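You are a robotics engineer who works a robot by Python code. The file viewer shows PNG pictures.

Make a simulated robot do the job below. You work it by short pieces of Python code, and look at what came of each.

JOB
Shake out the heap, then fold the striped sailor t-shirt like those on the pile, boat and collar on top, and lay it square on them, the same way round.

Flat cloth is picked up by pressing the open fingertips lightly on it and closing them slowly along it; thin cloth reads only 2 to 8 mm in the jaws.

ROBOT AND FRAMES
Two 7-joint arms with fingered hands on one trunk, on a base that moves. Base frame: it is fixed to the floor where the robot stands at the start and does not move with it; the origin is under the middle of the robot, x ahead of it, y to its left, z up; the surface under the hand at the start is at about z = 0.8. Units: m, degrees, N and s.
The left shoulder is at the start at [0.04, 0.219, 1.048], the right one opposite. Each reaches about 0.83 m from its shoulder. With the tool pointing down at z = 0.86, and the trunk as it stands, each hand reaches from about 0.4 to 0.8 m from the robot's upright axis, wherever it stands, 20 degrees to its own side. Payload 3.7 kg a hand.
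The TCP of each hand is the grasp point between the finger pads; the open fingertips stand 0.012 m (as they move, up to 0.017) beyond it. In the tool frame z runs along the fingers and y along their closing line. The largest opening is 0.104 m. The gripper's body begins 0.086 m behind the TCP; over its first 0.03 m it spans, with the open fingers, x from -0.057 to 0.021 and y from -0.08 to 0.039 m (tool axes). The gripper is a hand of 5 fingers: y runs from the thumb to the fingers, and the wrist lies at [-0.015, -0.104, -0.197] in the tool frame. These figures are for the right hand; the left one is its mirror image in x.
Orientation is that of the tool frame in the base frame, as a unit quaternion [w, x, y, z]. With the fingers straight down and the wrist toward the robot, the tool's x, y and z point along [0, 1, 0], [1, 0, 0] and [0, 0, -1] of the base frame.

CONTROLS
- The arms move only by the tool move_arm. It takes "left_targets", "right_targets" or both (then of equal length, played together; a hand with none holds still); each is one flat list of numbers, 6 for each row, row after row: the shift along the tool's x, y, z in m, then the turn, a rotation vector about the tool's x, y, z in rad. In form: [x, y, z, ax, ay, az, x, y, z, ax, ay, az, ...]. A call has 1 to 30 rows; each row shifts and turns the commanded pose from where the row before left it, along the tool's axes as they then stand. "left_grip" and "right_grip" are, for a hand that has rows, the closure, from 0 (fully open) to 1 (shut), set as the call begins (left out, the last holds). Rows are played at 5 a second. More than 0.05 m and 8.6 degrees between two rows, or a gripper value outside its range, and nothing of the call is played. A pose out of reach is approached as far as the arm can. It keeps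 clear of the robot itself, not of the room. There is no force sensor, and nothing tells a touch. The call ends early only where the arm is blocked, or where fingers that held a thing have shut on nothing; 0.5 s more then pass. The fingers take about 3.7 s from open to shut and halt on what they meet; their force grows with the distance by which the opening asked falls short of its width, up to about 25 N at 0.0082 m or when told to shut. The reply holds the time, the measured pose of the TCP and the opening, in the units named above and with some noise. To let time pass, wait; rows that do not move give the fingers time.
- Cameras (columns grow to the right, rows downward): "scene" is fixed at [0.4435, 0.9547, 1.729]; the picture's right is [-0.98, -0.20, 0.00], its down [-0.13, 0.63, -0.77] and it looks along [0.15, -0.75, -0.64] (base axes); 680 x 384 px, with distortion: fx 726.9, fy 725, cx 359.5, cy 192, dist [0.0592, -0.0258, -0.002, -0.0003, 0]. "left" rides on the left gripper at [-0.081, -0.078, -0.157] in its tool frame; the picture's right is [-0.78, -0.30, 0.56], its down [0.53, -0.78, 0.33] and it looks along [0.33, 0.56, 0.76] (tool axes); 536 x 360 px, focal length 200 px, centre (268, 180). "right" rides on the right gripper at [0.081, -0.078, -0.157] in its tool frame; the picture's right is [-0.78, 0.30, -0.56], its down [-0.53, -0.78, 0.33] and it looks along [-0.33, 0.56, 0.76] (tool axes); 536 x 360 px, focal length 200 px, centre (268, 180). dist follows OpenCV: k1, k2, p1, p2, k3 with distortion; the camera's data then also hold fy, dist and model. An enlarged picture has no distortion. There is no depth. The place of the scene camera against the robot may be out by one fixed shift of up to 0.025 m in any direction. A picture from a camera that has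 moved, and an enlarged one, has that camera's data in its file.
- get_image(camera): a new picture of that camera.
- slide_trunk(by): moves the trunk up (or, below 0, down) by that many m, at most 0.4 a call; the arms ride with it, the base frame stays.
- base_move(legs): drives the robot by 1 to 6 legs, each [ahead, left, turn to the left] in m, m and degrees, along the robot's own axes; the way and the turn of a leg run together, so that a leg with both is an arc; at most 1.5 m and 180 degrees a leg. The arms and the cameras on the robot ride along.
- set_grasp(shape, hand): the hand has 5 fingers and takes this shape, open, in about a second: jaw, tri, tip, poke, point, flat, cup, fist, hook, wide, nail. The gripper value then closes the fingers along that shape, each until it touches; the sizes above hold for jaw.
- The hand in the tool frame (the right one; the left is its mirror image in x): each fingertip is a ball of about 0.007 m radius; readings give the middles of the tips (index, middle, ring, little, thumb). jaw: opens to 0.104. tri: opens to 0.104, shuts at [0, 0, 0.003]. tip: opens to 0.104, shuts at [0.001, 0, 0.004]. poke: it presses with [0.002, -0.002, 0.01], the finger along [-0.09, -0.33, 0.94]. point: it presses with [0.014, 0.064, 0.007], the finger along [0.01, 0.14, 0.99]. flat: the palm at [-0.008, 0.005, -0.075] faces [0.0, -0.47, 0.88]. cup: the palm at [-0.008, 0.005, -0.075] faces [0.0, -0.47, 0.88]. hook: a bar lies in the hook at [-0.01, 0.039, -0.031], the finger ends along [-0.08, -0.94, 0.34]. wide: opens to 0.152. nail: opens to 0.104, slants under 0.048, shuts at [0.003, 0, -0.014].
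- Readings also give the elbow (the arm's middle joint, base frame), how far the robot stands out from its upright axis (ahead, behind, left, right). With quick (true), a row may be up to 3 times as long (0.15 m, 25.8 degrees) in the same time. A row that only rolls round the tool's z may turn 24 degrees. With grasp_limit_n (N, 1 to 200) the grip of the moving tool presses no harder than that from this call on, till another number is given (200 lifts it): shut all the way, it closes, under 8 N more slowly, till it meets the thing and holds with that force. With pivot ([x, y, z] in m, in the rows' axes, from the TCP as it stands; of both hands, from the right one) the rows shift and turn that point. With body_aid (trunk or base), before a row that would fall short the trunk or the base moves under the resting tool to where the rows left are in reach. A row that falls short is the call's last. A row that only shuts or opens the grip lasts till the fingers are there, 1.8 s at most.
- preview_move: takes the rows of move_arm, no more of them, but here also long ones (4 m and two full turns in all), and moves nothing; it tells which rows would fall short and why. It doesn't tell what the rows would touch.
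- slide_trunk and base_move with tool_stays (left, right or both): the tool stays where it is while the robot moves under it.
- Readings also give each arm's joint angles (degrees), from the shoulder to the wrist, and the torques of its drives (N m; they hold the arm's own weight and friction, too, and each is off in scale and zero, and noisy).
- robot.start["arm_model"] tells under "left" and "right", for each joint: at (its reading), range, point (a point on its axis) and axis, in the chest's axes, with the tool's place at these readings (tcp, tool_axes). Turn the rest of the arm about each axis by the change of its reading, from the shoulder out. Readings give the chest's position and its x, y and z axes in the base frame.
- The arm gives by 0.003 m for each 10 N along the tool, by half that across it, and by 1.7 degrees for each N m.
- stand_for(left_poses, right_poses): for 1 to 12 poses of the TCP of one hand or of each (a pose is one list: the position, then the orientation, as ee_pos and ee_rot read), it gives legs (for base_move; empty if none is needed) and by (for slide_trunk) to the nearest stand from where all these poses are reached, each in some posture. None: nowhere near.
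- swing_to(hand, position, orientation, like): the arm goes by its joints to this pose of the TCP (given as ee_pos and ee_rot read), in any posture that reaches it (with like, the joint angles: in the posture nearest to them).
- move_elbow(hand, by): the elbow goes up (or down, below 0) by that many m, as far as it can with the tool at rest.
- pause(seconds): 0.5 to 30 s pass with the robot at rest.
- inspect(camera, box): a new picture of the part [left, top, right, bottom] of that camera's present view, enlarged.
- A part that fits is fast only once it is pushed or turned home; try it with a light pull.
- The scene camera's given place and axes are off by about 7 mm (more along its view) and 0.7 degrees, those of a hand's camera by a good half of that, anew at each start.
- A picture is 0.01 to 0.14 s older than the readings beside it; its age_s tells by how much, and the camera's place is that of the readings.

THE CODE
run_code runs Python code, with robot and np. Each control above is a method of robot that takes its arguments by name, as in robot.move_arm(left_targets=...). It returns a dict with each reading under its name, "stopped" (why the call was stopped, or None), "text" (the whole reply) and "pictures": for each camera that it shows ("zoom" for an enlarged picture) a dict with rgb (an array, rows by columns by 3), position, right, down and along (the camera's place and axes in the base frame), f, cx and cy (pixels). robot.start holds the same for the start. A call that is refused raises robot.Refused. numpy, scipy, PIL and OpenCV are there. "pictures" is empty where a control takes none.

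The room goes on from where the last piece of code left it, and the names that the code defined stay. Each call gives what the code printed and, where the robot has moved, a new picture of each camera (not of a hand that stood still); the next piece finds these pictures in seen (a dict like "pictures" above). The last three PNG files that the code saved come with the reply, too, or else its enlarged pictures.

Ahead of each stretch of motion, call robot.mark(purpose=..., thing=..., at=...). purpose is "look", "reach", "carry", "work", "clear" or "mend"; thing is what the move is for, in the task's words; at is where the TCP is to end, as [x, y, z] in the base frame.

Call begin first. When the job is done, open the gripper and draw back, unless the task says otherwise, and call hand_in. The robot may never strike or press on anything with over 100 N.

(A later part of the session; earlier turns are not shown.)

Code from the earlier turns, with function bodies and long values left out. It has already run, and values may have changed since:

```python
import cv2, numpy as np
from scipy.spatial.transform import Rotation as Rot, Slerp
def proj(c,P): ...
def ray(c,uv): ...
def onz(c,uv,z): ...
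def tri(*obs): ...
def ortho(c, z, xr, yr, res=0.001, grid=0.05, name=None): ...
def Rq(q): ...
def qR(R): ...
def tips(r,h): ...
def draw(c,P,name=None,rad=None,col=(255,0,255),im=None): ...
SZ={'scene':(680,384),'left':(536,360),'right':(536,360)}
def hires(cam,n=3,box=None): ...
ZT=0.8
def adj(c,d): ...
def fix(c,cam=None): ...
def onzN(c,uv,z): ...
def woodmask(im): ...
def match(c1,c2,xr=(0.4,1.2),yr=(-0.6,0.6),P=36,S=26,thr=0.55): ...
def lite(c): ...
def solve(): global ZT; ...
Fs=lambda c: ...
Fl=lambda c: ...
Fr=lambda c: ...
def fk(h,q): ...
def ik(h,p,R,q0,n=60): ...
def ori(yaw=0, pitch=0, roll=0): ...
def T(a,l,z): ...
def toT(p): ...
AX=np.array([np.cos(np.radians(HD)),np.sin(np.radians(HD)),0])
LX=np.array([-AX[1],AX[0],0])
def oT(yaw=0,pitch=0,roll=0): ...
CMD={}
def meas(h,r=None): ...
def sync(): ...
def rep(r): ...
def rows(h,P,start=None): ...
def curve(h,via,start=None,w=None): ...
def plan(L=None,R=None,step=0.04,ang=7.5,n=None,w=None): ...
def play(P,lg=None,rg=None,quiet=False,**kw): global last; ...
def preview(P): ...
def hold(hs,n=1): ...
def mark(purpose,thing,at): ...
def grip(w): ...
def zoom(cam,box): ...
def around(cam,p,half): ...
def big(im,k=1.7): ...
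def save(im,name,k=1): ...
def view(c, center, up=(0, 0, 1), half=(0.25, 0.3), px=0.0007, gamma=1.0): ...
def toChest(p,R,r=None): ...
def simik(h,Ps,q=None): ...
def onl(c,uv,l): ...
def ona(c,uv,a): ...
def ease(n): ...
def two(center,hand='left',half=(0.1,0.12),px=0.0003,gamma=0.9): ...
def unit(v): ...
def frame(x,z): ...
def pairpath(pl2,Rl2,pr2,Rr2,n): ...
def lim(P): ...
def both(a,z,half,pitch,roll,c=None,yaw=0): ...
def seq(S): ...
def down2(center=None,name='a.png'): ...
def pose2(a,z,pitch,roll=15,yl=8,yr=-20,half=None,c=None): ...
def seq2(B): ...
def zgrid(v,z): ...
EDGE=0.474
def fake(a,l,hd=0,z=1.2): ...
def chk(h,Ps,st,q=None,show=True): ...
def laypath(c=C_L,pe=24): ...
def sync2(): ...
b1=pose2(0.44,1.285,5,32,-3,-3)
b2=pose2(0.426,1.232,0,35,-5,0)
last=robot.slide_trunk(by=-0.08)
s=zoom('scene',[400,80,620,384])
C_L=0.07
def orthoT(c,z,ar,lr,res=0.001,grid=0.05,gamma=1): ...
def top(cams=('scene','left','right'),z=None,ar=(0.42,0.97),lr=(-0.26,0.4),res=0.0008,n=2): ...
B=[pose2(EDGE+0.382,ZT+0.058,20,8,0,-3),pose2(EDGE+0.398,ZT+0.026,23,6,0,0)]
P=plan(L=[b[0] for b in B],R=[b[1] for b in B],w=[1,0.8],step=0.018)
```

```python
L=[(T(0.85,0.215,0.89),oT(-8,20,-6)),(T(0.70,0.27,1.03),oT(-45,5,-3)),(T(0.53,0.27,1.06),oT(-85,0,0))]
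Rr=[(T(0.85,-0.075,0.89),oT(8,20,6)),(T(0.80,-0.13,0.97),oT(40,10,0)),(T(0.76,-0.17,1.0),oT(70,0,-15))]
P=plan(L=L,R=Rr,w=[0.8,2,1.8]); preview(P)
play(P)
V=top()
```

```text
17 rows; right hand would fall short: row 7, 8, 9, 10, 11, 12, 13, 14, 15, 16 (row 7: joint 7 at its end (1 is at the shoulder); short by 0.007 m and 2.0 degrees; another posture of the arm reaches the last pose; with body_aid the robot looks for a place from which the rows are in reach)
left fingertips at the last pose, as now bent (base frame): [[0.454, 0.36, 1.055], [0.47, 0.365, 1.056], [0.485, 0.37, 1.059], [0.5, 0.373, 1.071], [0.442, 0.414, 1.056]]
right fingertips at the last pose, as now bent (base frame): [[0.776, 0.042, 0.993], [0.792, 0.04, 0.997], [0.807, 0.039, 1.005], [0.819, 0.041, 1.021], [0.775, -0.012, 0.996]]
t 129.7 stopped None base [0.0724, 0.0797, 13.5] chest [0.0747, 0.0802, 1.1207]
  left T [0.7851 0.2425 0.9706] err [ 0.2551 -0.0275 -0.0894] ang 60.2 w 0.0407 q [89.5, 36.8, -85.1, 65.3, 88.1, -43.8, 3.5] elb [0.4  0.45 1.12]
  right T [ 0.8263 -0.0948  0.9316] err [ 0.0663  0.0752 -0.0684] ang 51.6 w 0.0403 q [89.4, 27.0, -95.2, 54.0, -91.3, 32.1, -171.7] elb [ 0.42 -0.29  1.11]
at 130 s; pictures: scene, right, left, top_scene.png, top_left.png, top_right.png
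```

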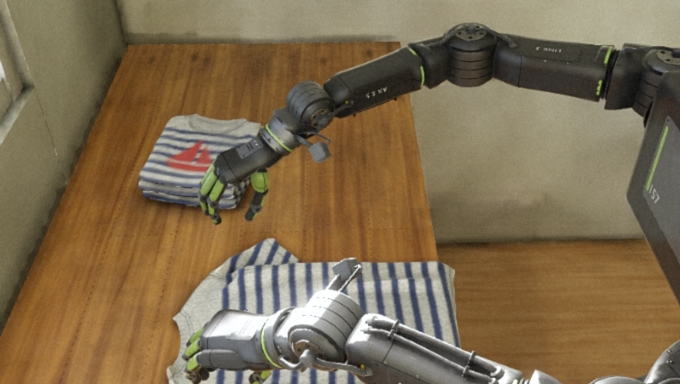

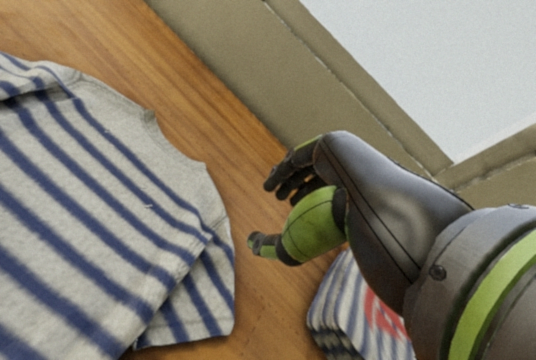

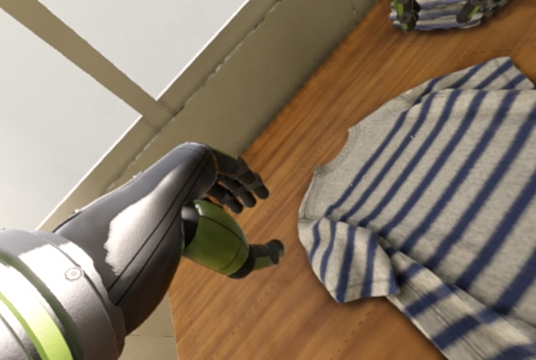

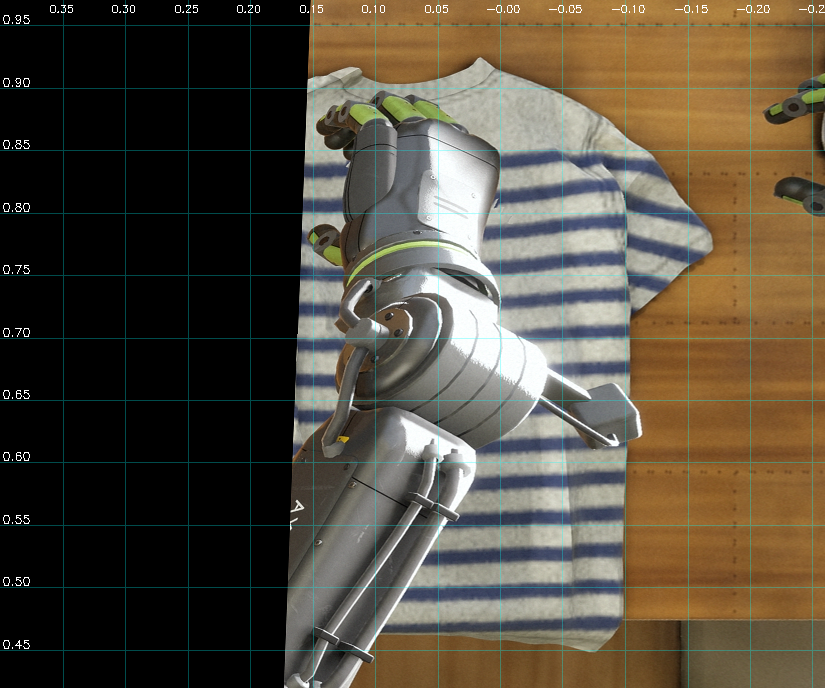

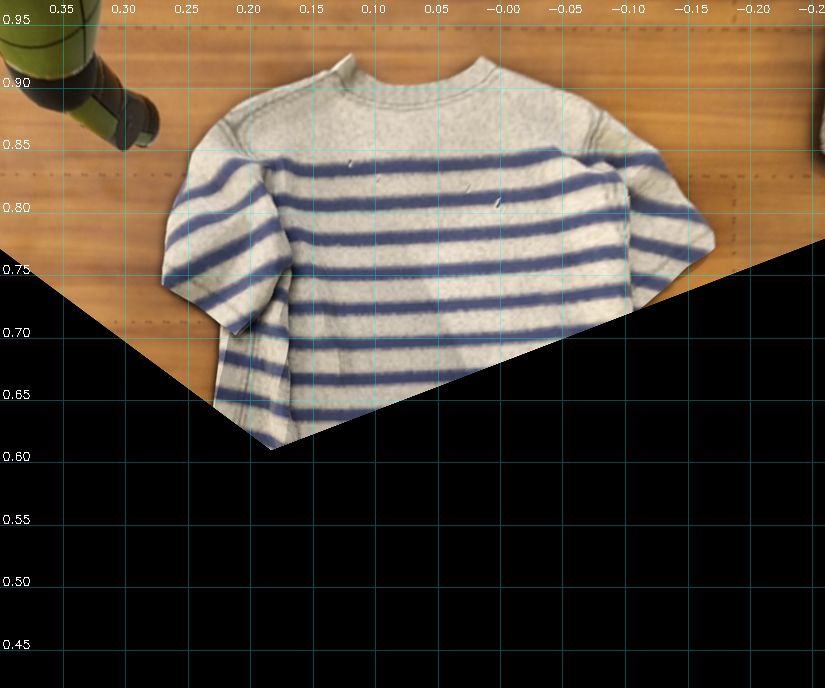

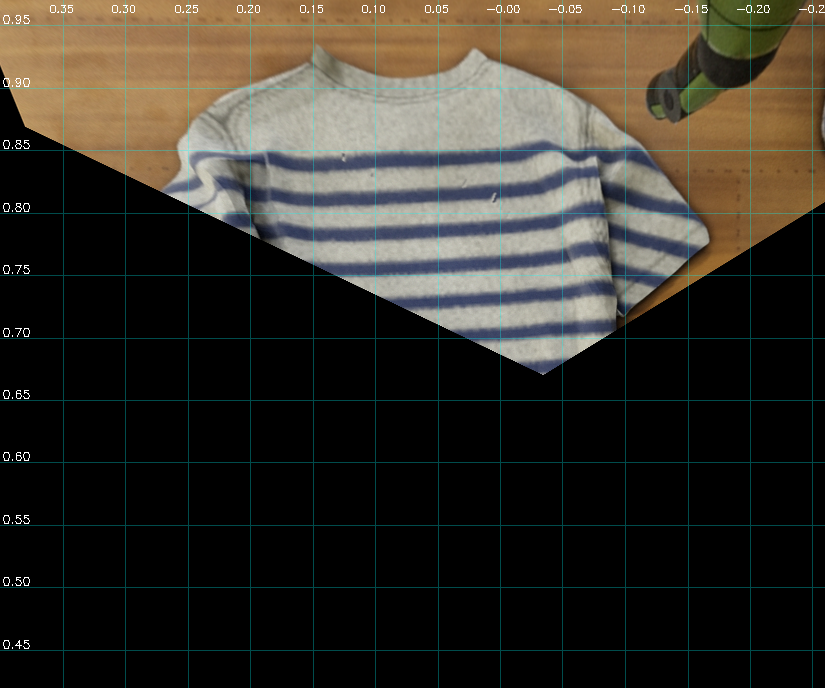

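```python
def play(P,lg=None,rg=None,quiet=False,check=True,**kw):
    global last
    n=len(next(iter(P.values())))
    for i in range(0,n,30):
        a={h+'_targets':rows(h,P[h][i:i+30]) for h in P}
        if lg is not None and 'left' in P: a['left_grip']=lg
        if rg is not None and 'right' in P: a['right_grip']=rg
        last=robot.move_arm(**a,**kw)
        for h in P: CMD[h]=P[h][i:i+30][-1]
        bad=[h for h in P if np.linalg.norm(meas(h)[0]-CMD[h][0])>0.008 or (meas(h)[1]*CMD[h][1].inv()).magnitude()>0.045]
        if last['stopped'] or bad:
            print(last['text']); rep(last); sync2(); raise RuntimeError('move ended short')
    if not quiet: rep(last)
    return last
def preview(P,must=True):
    n=len(next(iter(P.values()))); k=max(1,int(np.ceil(n/30))); idx=sorted(set(list(range(k-1,n,k))[:29]+[n-1]))
    r=robot.preview_move(**{h+'_targets':rows(h,[P[h][i] for i in idx]) for h in P}); t=r['text'].split('\n')[0]; print(n,'rows;',t)
    if must and 'every row is in reach' not in t: raise RuntimeError('not in reach')
sync2()
a=orthoT(V['left'],ZT+0.005,(0.66,0.94),(0.1,0.35),0.0004); b=orthoT(V['scene'],ZT+0.005,(0.66,0.94),(-0.22,0.03),0.0004); c_=orthoT(V['right'],ZT+0.005,(0.66,0.94),(-0.22,0.03),0.0004)
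save(a,'a.png'); save(np.hstack([b,c_]),'b.png')
st=fake(0.17,0.07,0,1.12)
RX=lambda d:Rot.from_rotvec(AX*np.radians(d))
qlike=[80,30,-80,70,70,-45,10]
poses=[(T(0.77,-0.14,ZT+0.012),oT(41)),(T(0.80,-0.18,ZT+0.03),oT(55)),(T(0.80,-0.03,ZT+0.15),RX(-10)*oT(50,8)),(T(0.79,0.12,ZT+0.035),RX(-25)*oT(45,12)),(T(0.51,-0.08,ZT+0.012),oT(70)),(T(0.51,0.02,ZT+0.03),RX(-30)*oT(70)),(T(0.89,-0.01,ZT+0.015),oT(0))]
chk('right',poses,st,qlike); print(); chk('right',poses,st)
```

```text
right [ 0.77  -0.14   0.815] e 0.000 [ 67.  43. -72.  75.  82. -52. -14.] elb [ 0.27 -0.42 -0.09] wr [ 0.53 -0.29 -0.11]
   right [ 0.8   -0.18   0.833] e 0.000 [ 68.  35. -60.  53.  92. -66. -48.] elb [ 0.29 -0.39 -0.09] wr [ 0.58 -0.34 -0.09]
   right [ 0.8   -0.03   0.953] e 0.000 [ 81.  27. -67.  71.  77. -67. -12.] elb [ 0.33 -0.35 -0.04] wr [ 0.56 -0.18  0.03]
   right [0.79  0.12  0.838] e 0.000 [ 75.   2. -80.  59.  51. -62.   8.] elb [ 0.35 -0.21 -0.08] wr [ 0.53  0.02 -0.08]
   right [ 0.51  -0.08   0.815] e 0.000 [ 53.  66. -72. 129.  76. -50. -11.] elb [ 0.16 -0.5  -0.09] wr [ 0.32 -0.25 -0.11]
   right [0.51  0.02  0.833] e 0.000 [ 82.  25. -95. 121.  67. -83.  25.] elb [ 0.33 -0.33 -0.04] wr [ 0.32 -0.04 -0.06]
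   right [ 0.89  -0.01   0.818] e 0.000 [ 76.   2. -76.  31.  51. -53.  35.] elb [ 0.35 -0.21 -0.07] wr [ 0.62 -0.1  -0.1 ]

   right [ 0.77  -0.14   0.815] e 0.124 [  76.   43.  -86.   74.  -90.   45. -170.] elb [ 0.28 -0.42 -0.06] wr [ 0.53 -0.29 -0.11]
   right [ 0.8   -0.18   0.833] e 0.337 [  71.   30.  -59.   42.  -87.   68. -170.] elb [ 0.31 -0.37 -0.08] wr [ 0.6  -0.35 -0.08]
   right [ 0.8   -0.03   0.953] e 0.113 [  91.   29.  -85.   70.  -90.   57. -170.] elb [ 0.33 -0.35  0.01] wr [ 0.56 -0.18  0.03]
   right [0.79  0.12  0.838] e 0.000 [  90.    1. -109.   59. -106.   48. -163.] elb [ 0.36 -0.2  -0.  ] wr [ 0.53  0.02 -0.08]
   right [ 0.51  -0.08   0.815] e 0.035 [ 116.   53. -145.  129. -104.   16. -170.] elb [ 0.22 -0.47  0.07] wr [ 0.32 -0.25 -0.11]
   right [0.51  0.02  0.833] e 0.000 [ 100.   20. -114.  121. -105.   65. -149.] elb [ 0.34 -0.31  0.05] wr [ 0.32 -0.04 -0.06]
   right [ 0.89  -0.01   0.818] e 0.000 [  83.    3. -101.   31. -108.   47. -140.] elb [ 0.35 -0.21 -0.05] wr [ 0.62 -0.09 -0.1 ]
at 130 s; pictures: a.png, b.png
```

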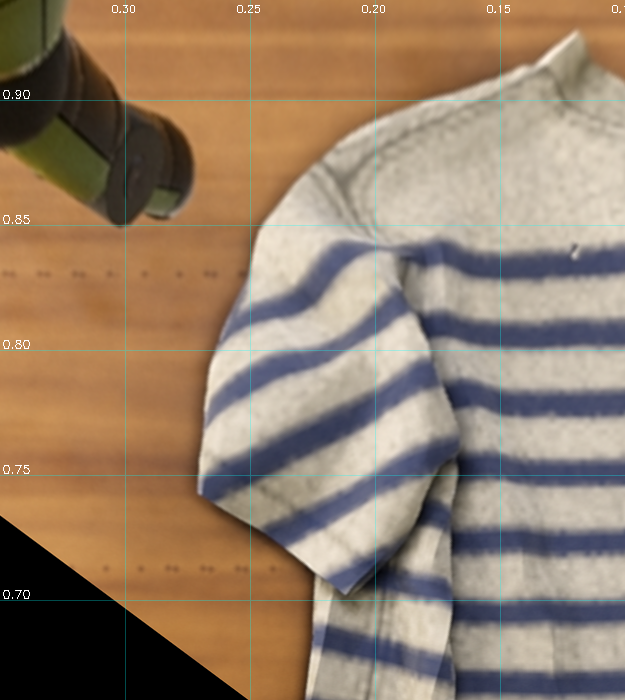

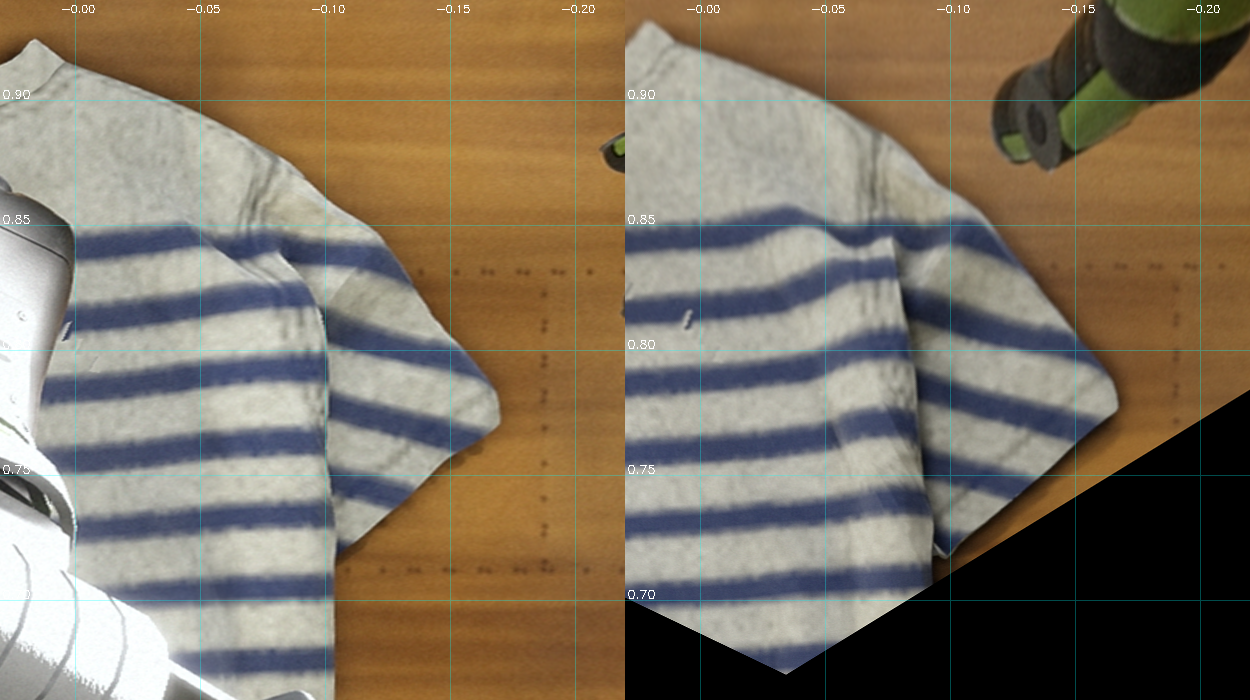

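```python
mark('reach','sleeves of the striped sailor t-shirt',T(0.76,-0.14,ZT+0.09))
last=robot.base_move(legs=[[0.08,0.008,0]]); sync2(); print(toT(np.array(last['chest position'])),last['stopped'])
pR=T(0.755,-0.145,ZT+0.10)
last=robot.swing_to(hand='right',position=[float(x) for x in pR],orientation=qR(oT(41)),like=[75,42,-72,75,82,-58,-14]); sync2(); rep(last)
P=plan(L=[(T(0.73,0.255,ZT+0.10),oT(-33))]); preview(P); play(P,lg=grip(0.04))
V=top(ar=(0.6,0.97))
```

```text
[0.1713 0.0683 1.1208] None
t 135.8 stopped None base [0.1514, 0.104, 13.4] chest [0.1505, 0.1064, 1.1206]
  left T [0.8659 0.2499 0.9704] err [-0.0012  0.      0.    ] ang 0.0 w 0.0407 q [89.4, 36.6, -85.0, 65.0, 88.2, -44.0, 3.4] elb [0.48 0.46 1.12]
  right T [ 0.7549 -0.1457  0.9027] err [-0.0012  0.      0.    ] ang 0.0 w 0.0403 q [73.0, 46.4, -67.1, 83.5, 82.3, -62.0, -8.3] elb [ 0.43 -0.37  1.06]
5 rows; every row is in reach
t 137.8 stopped None base [0.1514, 0.104, 13.4] chest [0.1505, 0.1064, 1.1216]
  left T [0.7283 0.2556 0.9027] err [-0.0017  0.0006 -0.0002] ang 0.2 w 0.0407 q [88.1, 50.9, -91.3, 95.9, 79.0, -51.3, 15.9] elb [0.43 0.52 1.11]
  right T [ 0.755  -0.145   0.9032] err [-0.0011  0.0007  0.0005] ang 0.2 w 0.0403 q [72.9, 46.3, -67.1, 83.5, 82.1, -61.9, -8.4] elb [ 0.43 -0.37  1.06]
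at 138 s; pictures: scene, right, left, top_scene.png, top_left.png, top_right.png
```

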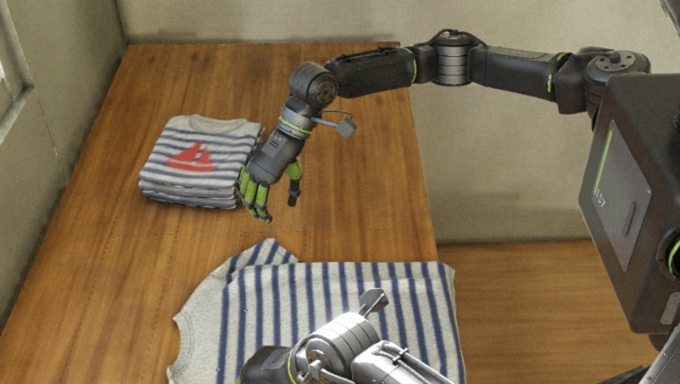

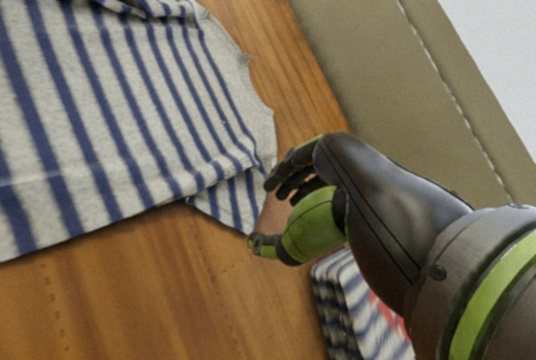

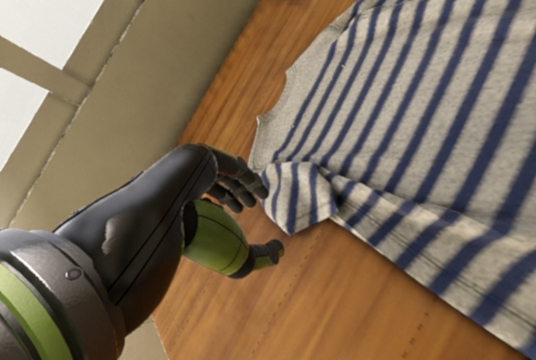

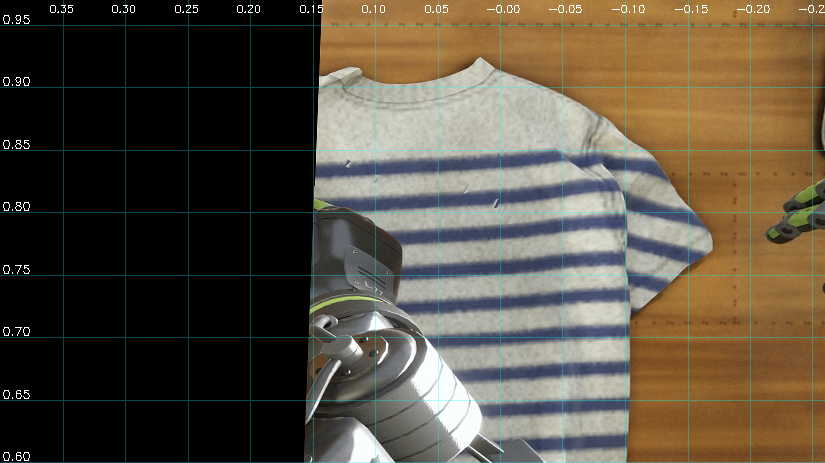

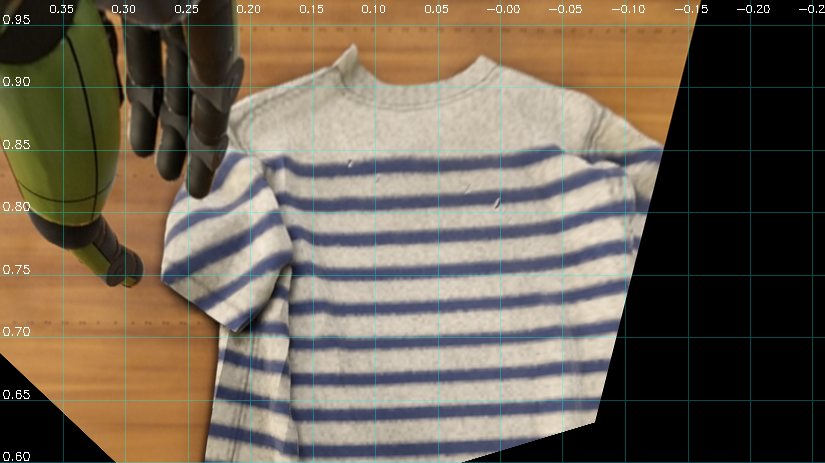

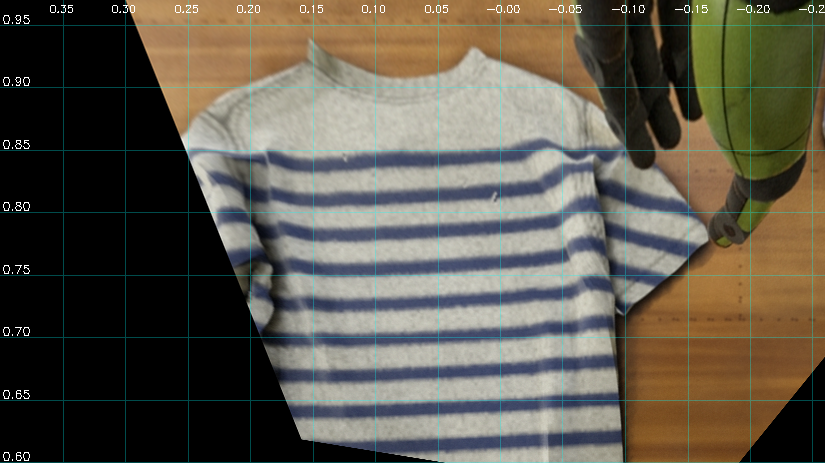

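```python
GR=T(0.758,-0.137,ZT+0.013); GL=T(0.742,0.251,ZT+0.013)
P=plan(L=[(GL+[0,0,0.03],oT(-33)),(GL,oT(-33))],R=[(GR+[0,0,0.03],oT(40)),(GR,oT(40))],w=[1,1],step=0.022); preview(P)
mark('reach','sleeves of the striped sailor t-shirt',GR)
tq0={h:np.array(last[h+'_joint torques']) for h in('left','right')}
play(P,lg=grip(0.032),rg=grip(0.032))
def handpics(name='a.png',k=1.4,gamma=0.8):
    a=zoom('left',[190,140,370,310]); b=zoom('right',[166,140,346,310]); save((255*(np.hstack([a['rgb'],b['rgb']])/255.)**gamma).astype(np.uint8),name,k); return a,b
def feel():
    for h in('left','right'): print(h,'tips',last[h+'_fingertips'],'\n   tipz',(tips(last,h)[:,2]-0.007-ZT).round(4),'tq',last[h+'_joint torques'])
feel(); print(tq0); handpics()
s=around('scene',GR,0.1); save(s['rgb'],'b.png',1.5)
```

```text
8 rows; every row is in reach
t 139.9 stopped None base [0.1514, 0.104, 13.4] chest [0.1497, 0.1065, 1.1213]
  left T [0.74   0.2508 0.8173] err [-0.002  -0.0002  0.0014] ang 0.4 w 0.0314 q [80.1, 47.0, -95.2, 89.4, 73.4, -41.1, 16.1] elb [0.44 0.5  1.08]
  right T [ 0.7578 -0.136   0.8185] err [-0.0002  0.001   0.0026] ang 0.5 w 0.0326 q [65.6, 43.9, -70.6, 79.9, 78.5, -51.8, -9.7] elb [ 0.43 -0.36  1.03]
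left tips [[-0.0059, 0.0231, 0.0041], [0.0117, 0.0229, 0.0044], [0.0273, 0.0245, -0.0004], [0.0423, 0.0252, -0.0119], [0.0001, -0.0243, 0.0033]] 
   tipz [0.0034 0.0031 0.0079 0.0193 0.0039] tq [14.06, 0.95, 6.01, 0.49, 0.02, 0.55, 0.13]
right tips [[0.0063, 0.0225, 0.004], [-0.0113, 0.0233, 0.0028], [-0.0281, 0.0238, 0.0005], [-0.0431, 0.026, -0.0126], [-0.0007, -0.0238, 0.0033]] 
   tipz [0.0047 0.0059 0.0082 0.0213 0.0051] tq [11.68, 3.28, 2.7, 2.0, -0.06, 0.21, -0.06]
{'left': array([15.23,  0.85,  7.34, -0.01,  0.02,  0.72,  0.17]), 'right': array([13.83,  2.89,  4.05,  1.95,  0.1 ,  0.54,  0.02])}
at 140 s; pictures: scene, right, left, a.png, b.png
```

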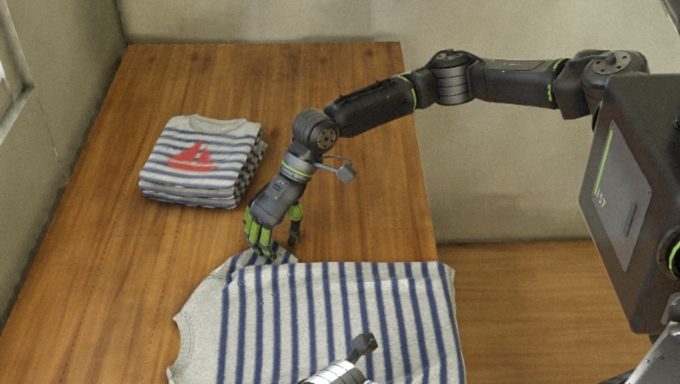

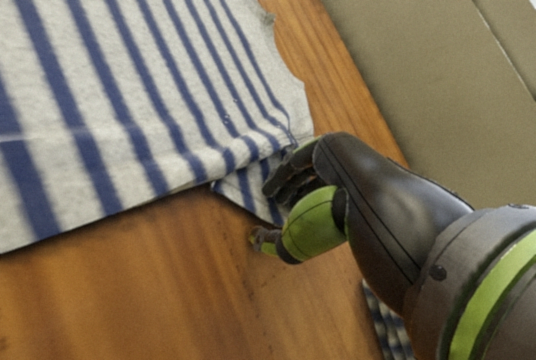

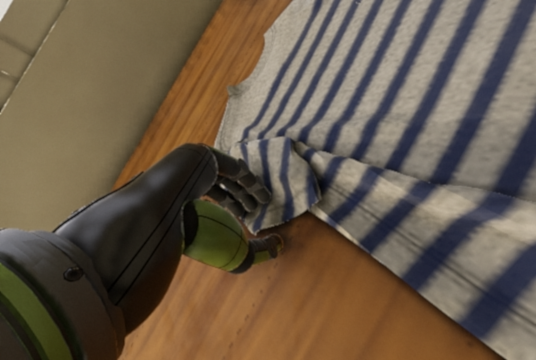

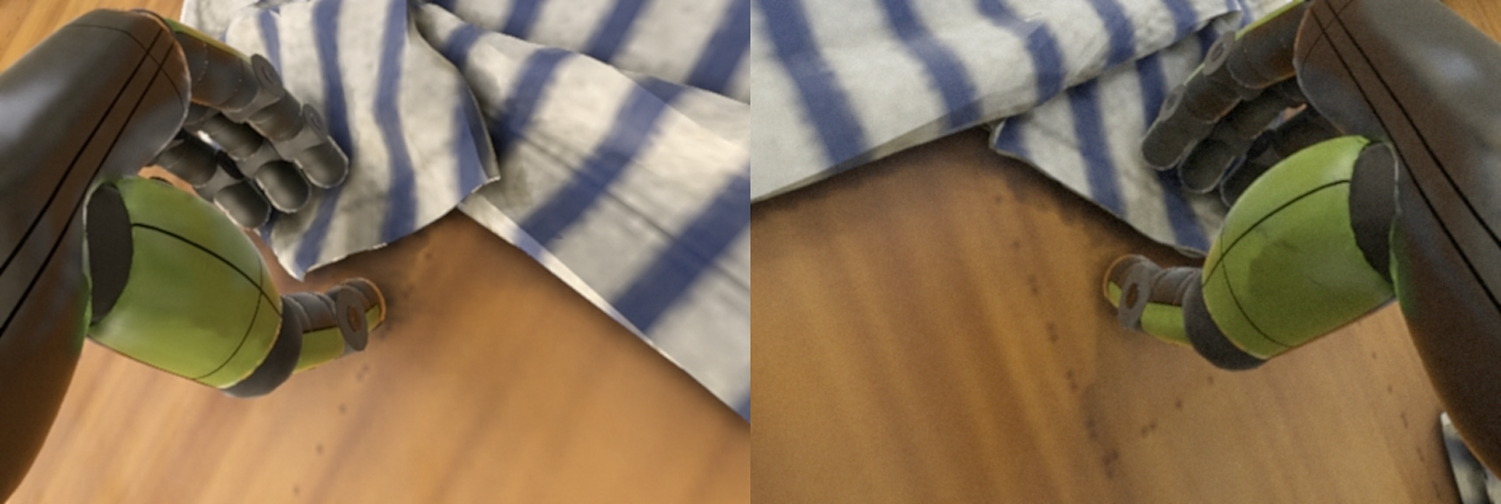

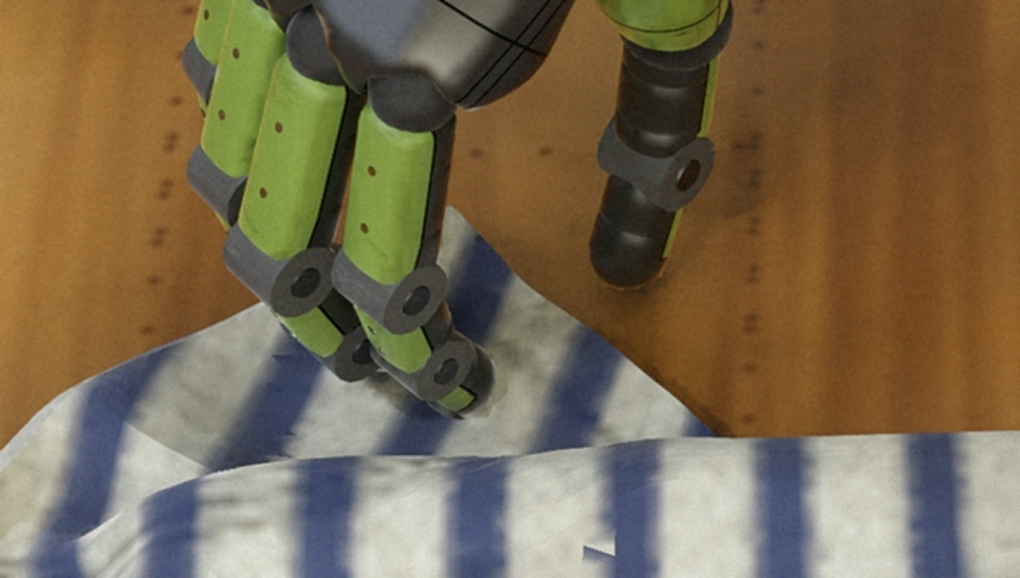

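```python
P={h:[(CMD[h][0]-[0,0,0.001],CMD[h][1])]*7 for h in('left','right')}
play(P,lg=1,rg=1); feel(); handpics()
s=around('scene',GR,0.1); save(s['rgb'],'b.png',1.5)
```

```text
t 141.8 stopped None base [0.1514, 0.104, 13.4] chest [0.1498, 0.1064, 1.1213]
  left T [0.7411 0.2503 0.8178] err [-0.0009 -0.0007  0.0029] ang 0.4 w 0.0 q [80.1, 46.9, -95.1, 89.3, 73.4, -41.1, 16.0] elb [0.44 0.5  1.08]
  right T [ 0.7578 -0.1364  0.818 ] err [-0.0002  0.0006  0.0031] ang 0.1 w 0.0 q [65.7, 43.8, -70.8, 80.0, 77.8, -52.1, -8.7] elb [ 0.43 -0.36  1.03]
left tips [[-0.0061, 0.005, 0.0053], [0.0118, 0.0019, 0.0052], [0.0268, -0.0002, 0.0008], [0.0426, 0.0022, -0.0115], [0.0, -0.0074, 0.0049]] 
   tipz [0.0026 0.0027 0.007  0.0193 0.0029] tq [12.21, 1.44, 4.76, -0.07, 0.07, 0.24, 0.11]
right tips [[0.0087, 0.0, 0.0027], [-0.0113, 0.0013, 0.0034], [-0.0275, -0.0012, 0.0007], [-0.0436, 0.0019, -0.0115], [-0.0004, -0.0085, 0.004]] 
   tipz [0.0054 0.0047 0.0074 0.0197 0.0041] tq [11.6, 3.37, 2.58, 1.6, 0.0, 0.22, -0.05]
at 142 s; pictures: scene, right, left, a.png, b.png
```

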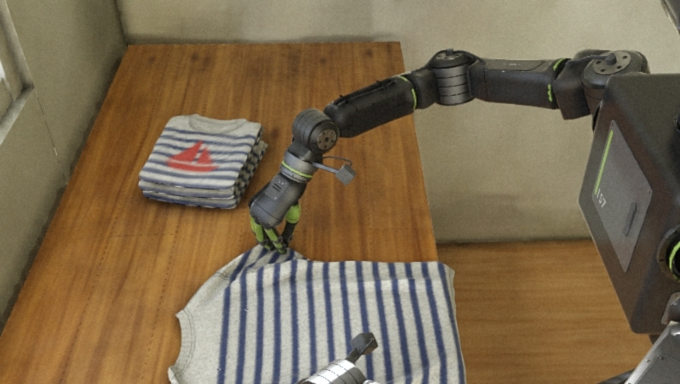

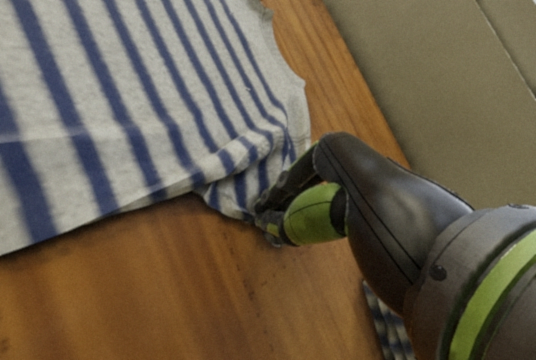

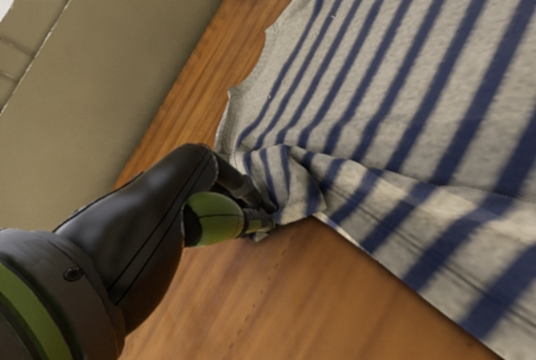

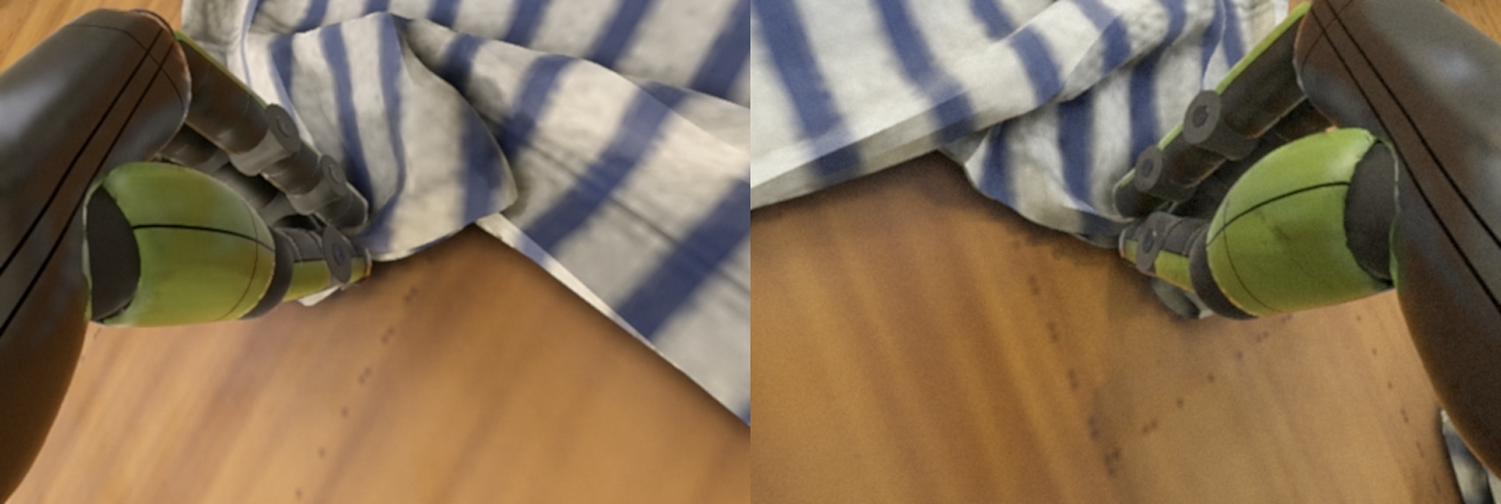

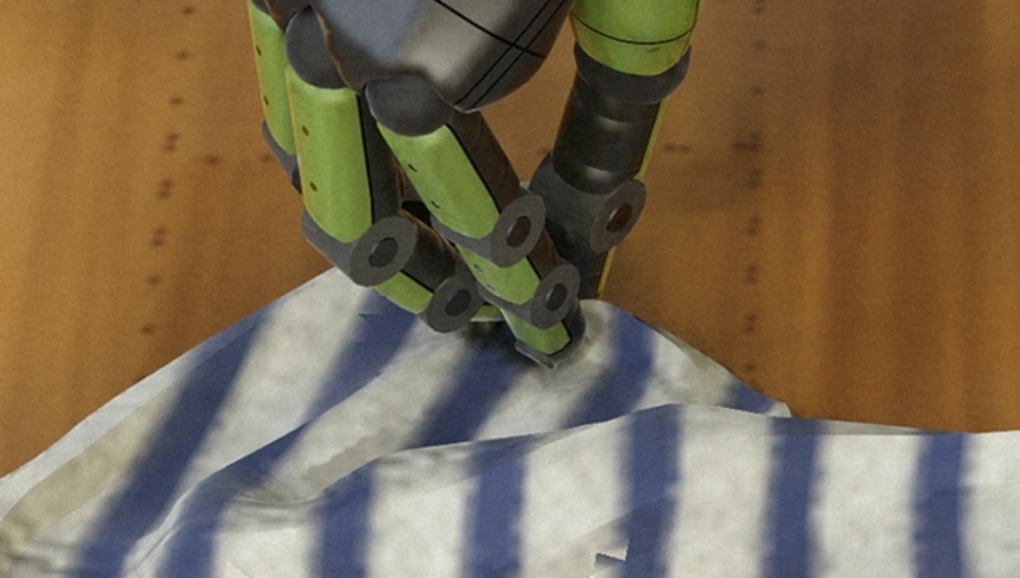

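```python
L=[(T(0.752,0.258,ZT+0.035),oT(-38)),(T(0.80,0.302,ZT+0.03),oT(-62))]
Rr=[(T(0.764,-0.141,ZT+0.035),oT(42)),(T(0.795,-0.162,ZT+0.03),oT(52))]
P=plan(L=L,R=Rr,w=[1,2.2],step=0.016); preview(P)
mark('work','spread the sleeves of the striped sailor t-shirt',L[-1][0])
play(P); V=top()
```

```text
9 rows; every row is in reach
t 147.1 stopped None base [0.1514, 0.104, 13.4] chest [0.1506, 0.1065, 1.1214]
  left T [0.7979 0.302  0.8337] err [-0.0021 -0.      0.0008] ang 0.3 w 0.0 q [76.8, 35.8, -80.6, 50.6, 111.0, -61.2, -56.8] elb [0.47 0.46 1.06]
  right T [ 0.7939 -0.1607  0.8337] err [-0.0011  0.0013  0.0008] ang 0.2 w 0.0 q [68.9, 37.2, -65.8, 60.3, 92.0, -60.4, -38.6] elb [ 0.46 -0.33  1.03]
at 147 s; pictures: scene, right, left, top_scene.png, top_left.png, top_right.png
```

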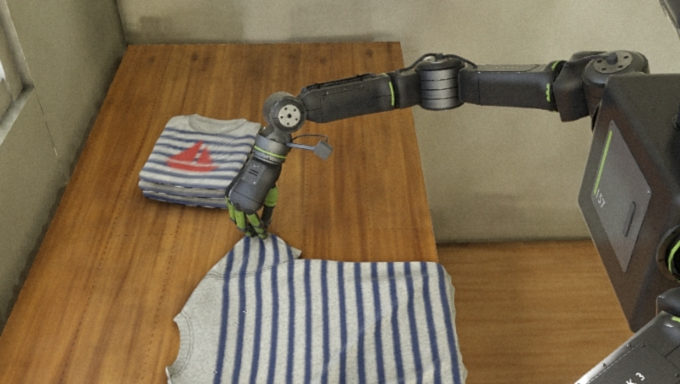

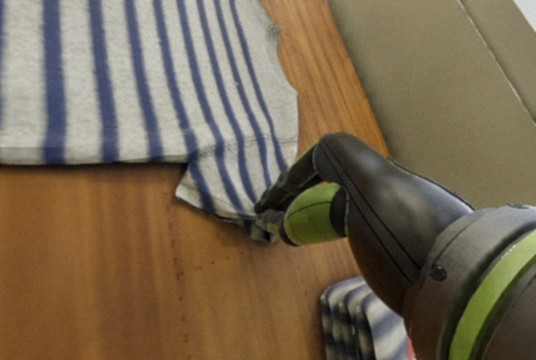

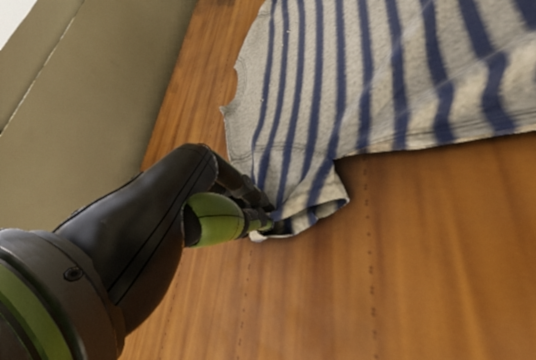

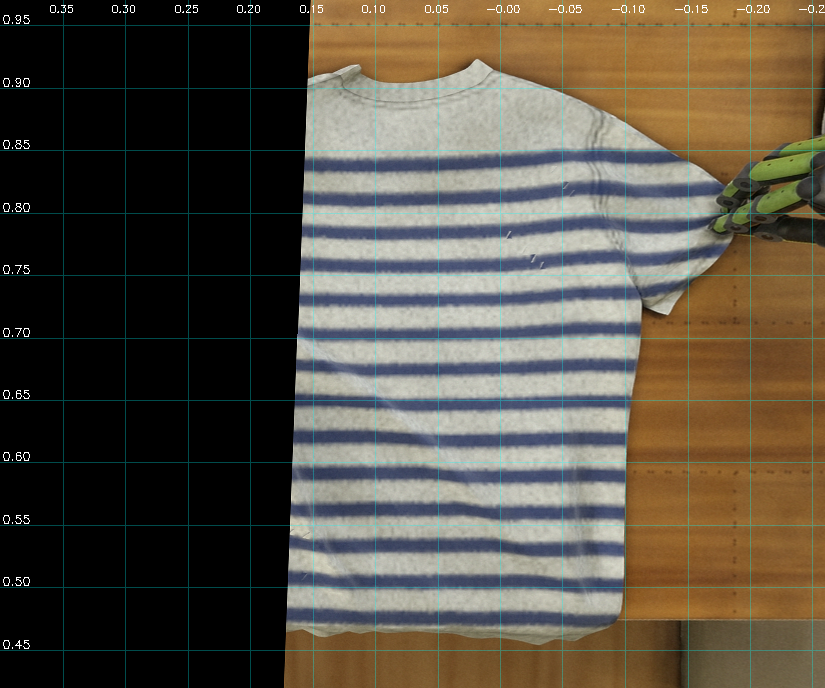

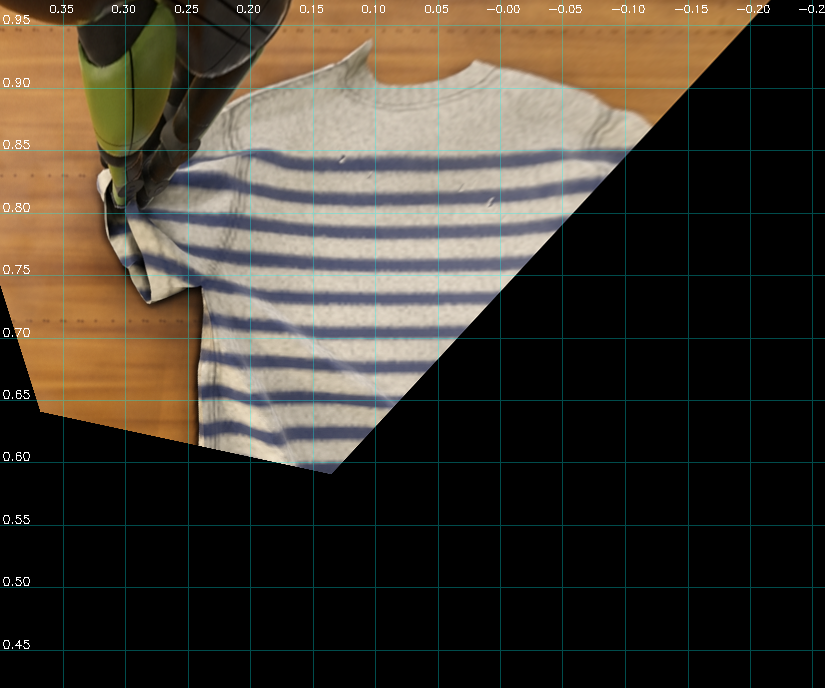

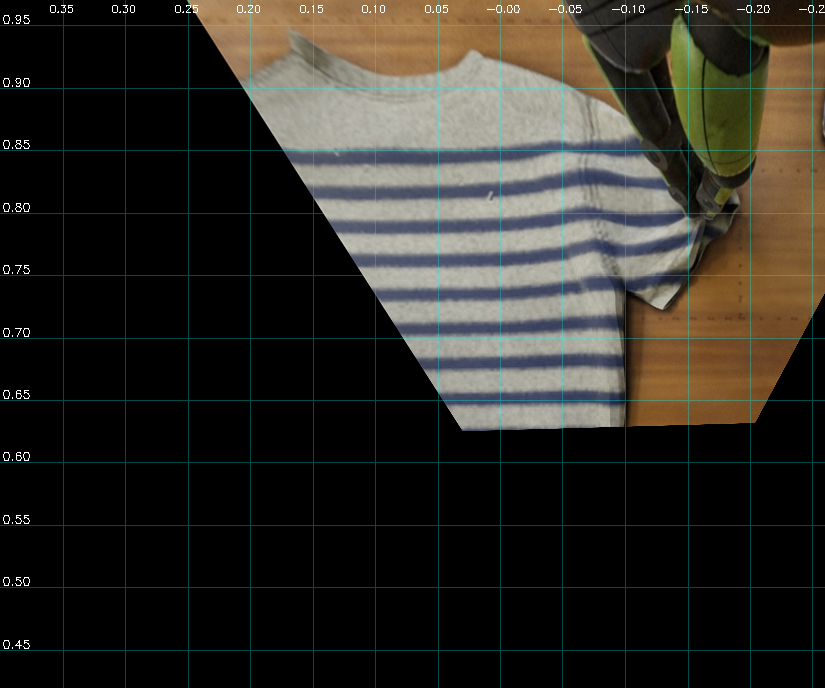

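```python
def tilt(fwd,left): return Rot.from_rotvec(-LX*np.radians(fwd)+AX*np.radians(left))
Rr=[(T(0.795,-0.125,ZT+0.08),tilt(5,3)*oT(58)),(T(0.795,-0.04,ZT+0.115),tilt(12,-5)*oT(68)),(T(0.793,0.05,ZT+0.088),tilt(18,-15)*oT(78)),(T(0.79,0.098,ZT+0.04),tilt(22,-22)*oT(85))]
P=plan(R=Rr,step=0.028); preview(P)
mark('work','fold the right sleeve of the striped sailor t-shirt',Rr[-1][0])
play(P); V=top()
```

```text
15 rows; every row is in reach
t 150.7 stopped None base [0.1514, 0.104, 13.4] chest [0.1506, 0.1077, 1.1211]
  left T [0.7982 0.3027 0.8333] err [-0.0018  0.0007  0.0004] ang 0.2 w 0.0 q [76.9, 35.9, -80.7, 50.8, 110.8, -61.1, -56.6] elb [0.47 0.46 1.06]
  right T [0.7889 0.1    0.8422] err [-0.0011  0.002  -0.0007] ang 0.2 w 0.0 q [79.0, 2.7, -83.5, 56.5, 68.2, -62.3, -37.4] elb [ 0.52 -0.15  1.06]
at 151 s; pictures: scene, right, top_scene.png, top_left.png, top_right.png
```

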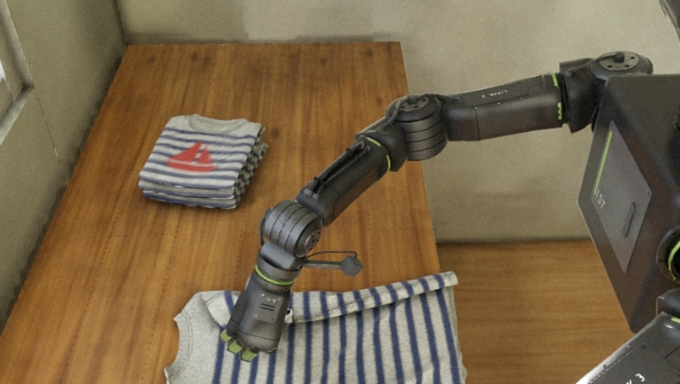

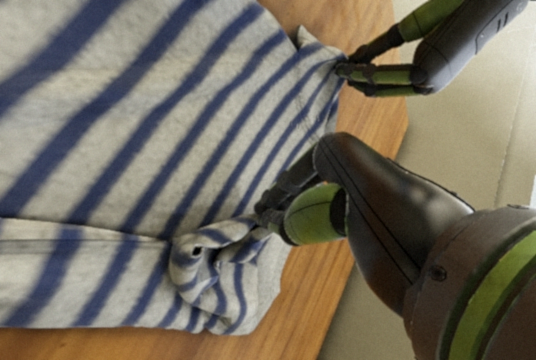

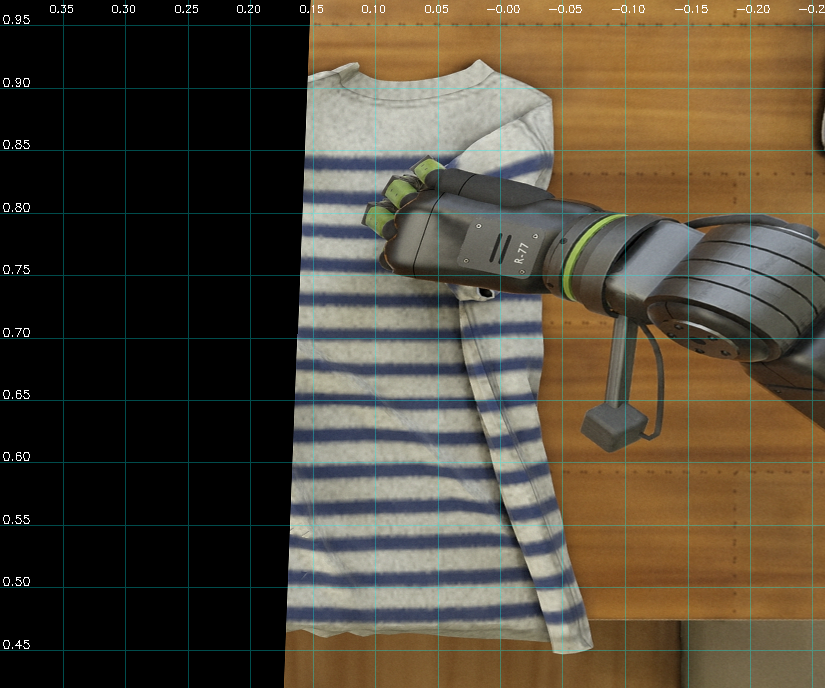

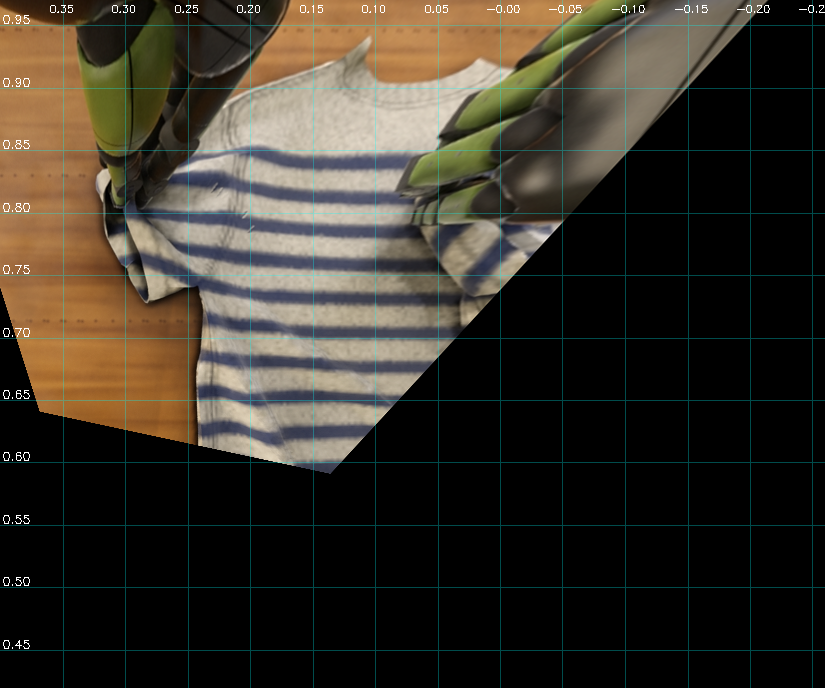

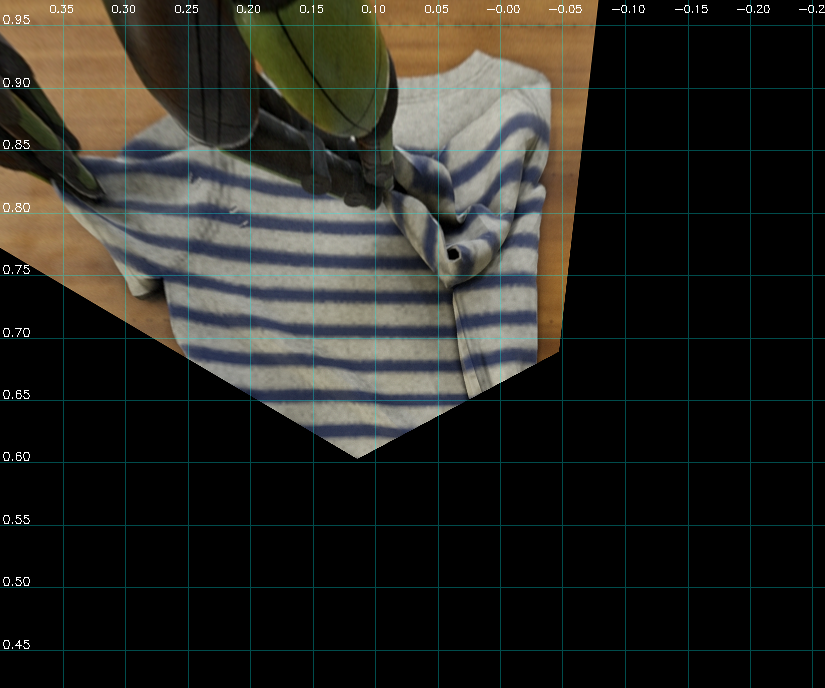

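```python
P=plan(R=[(T(0.797,0.120,ZT+0.033),tilt(22,-22)*oT(85))],step=0.01); preview(P); play(P)
z=zoom('right',[140,180,310,345]); save(z['rgb'],'a.png',2)
s=zoom('scene',[170,270,340,384]); save(s['rgb'],'b.png',1.6)
hr=fix(hires('right',2,[0,140,320,360])); save(orthoT(hr,ZT+0.012,(0.62,0.95),(-0.08,0.2),0.0004),'c.png')
```

```text
3 rows; every row is in reach
t 152.9 stopped None base [0.1514, 0.104, 13.4] chest [0.1506, 0.1077, 1.1211]
  left T [0.7982 0.3027 0.8333] err [-0.0018  0.0007  0.0004] ang 0.2 w 0.0 q [76.9, 35.9, -80.7, 50.8, 110.9, -61.1, -56.6] elb [0.47 0.46 1.06]
  right T [0.7956 0.1204 0.8355] err [-0.0014  0.0004 -0.0004] ang 0.1 w 0.0 q [78.6, -2.3, -83.1, 49.1, 68.3, -61.1, -39.8] elb [ 0.52 -0.12  1.06]
at 153 s; pictures: scene, right, a.png, b.png, c.png
```

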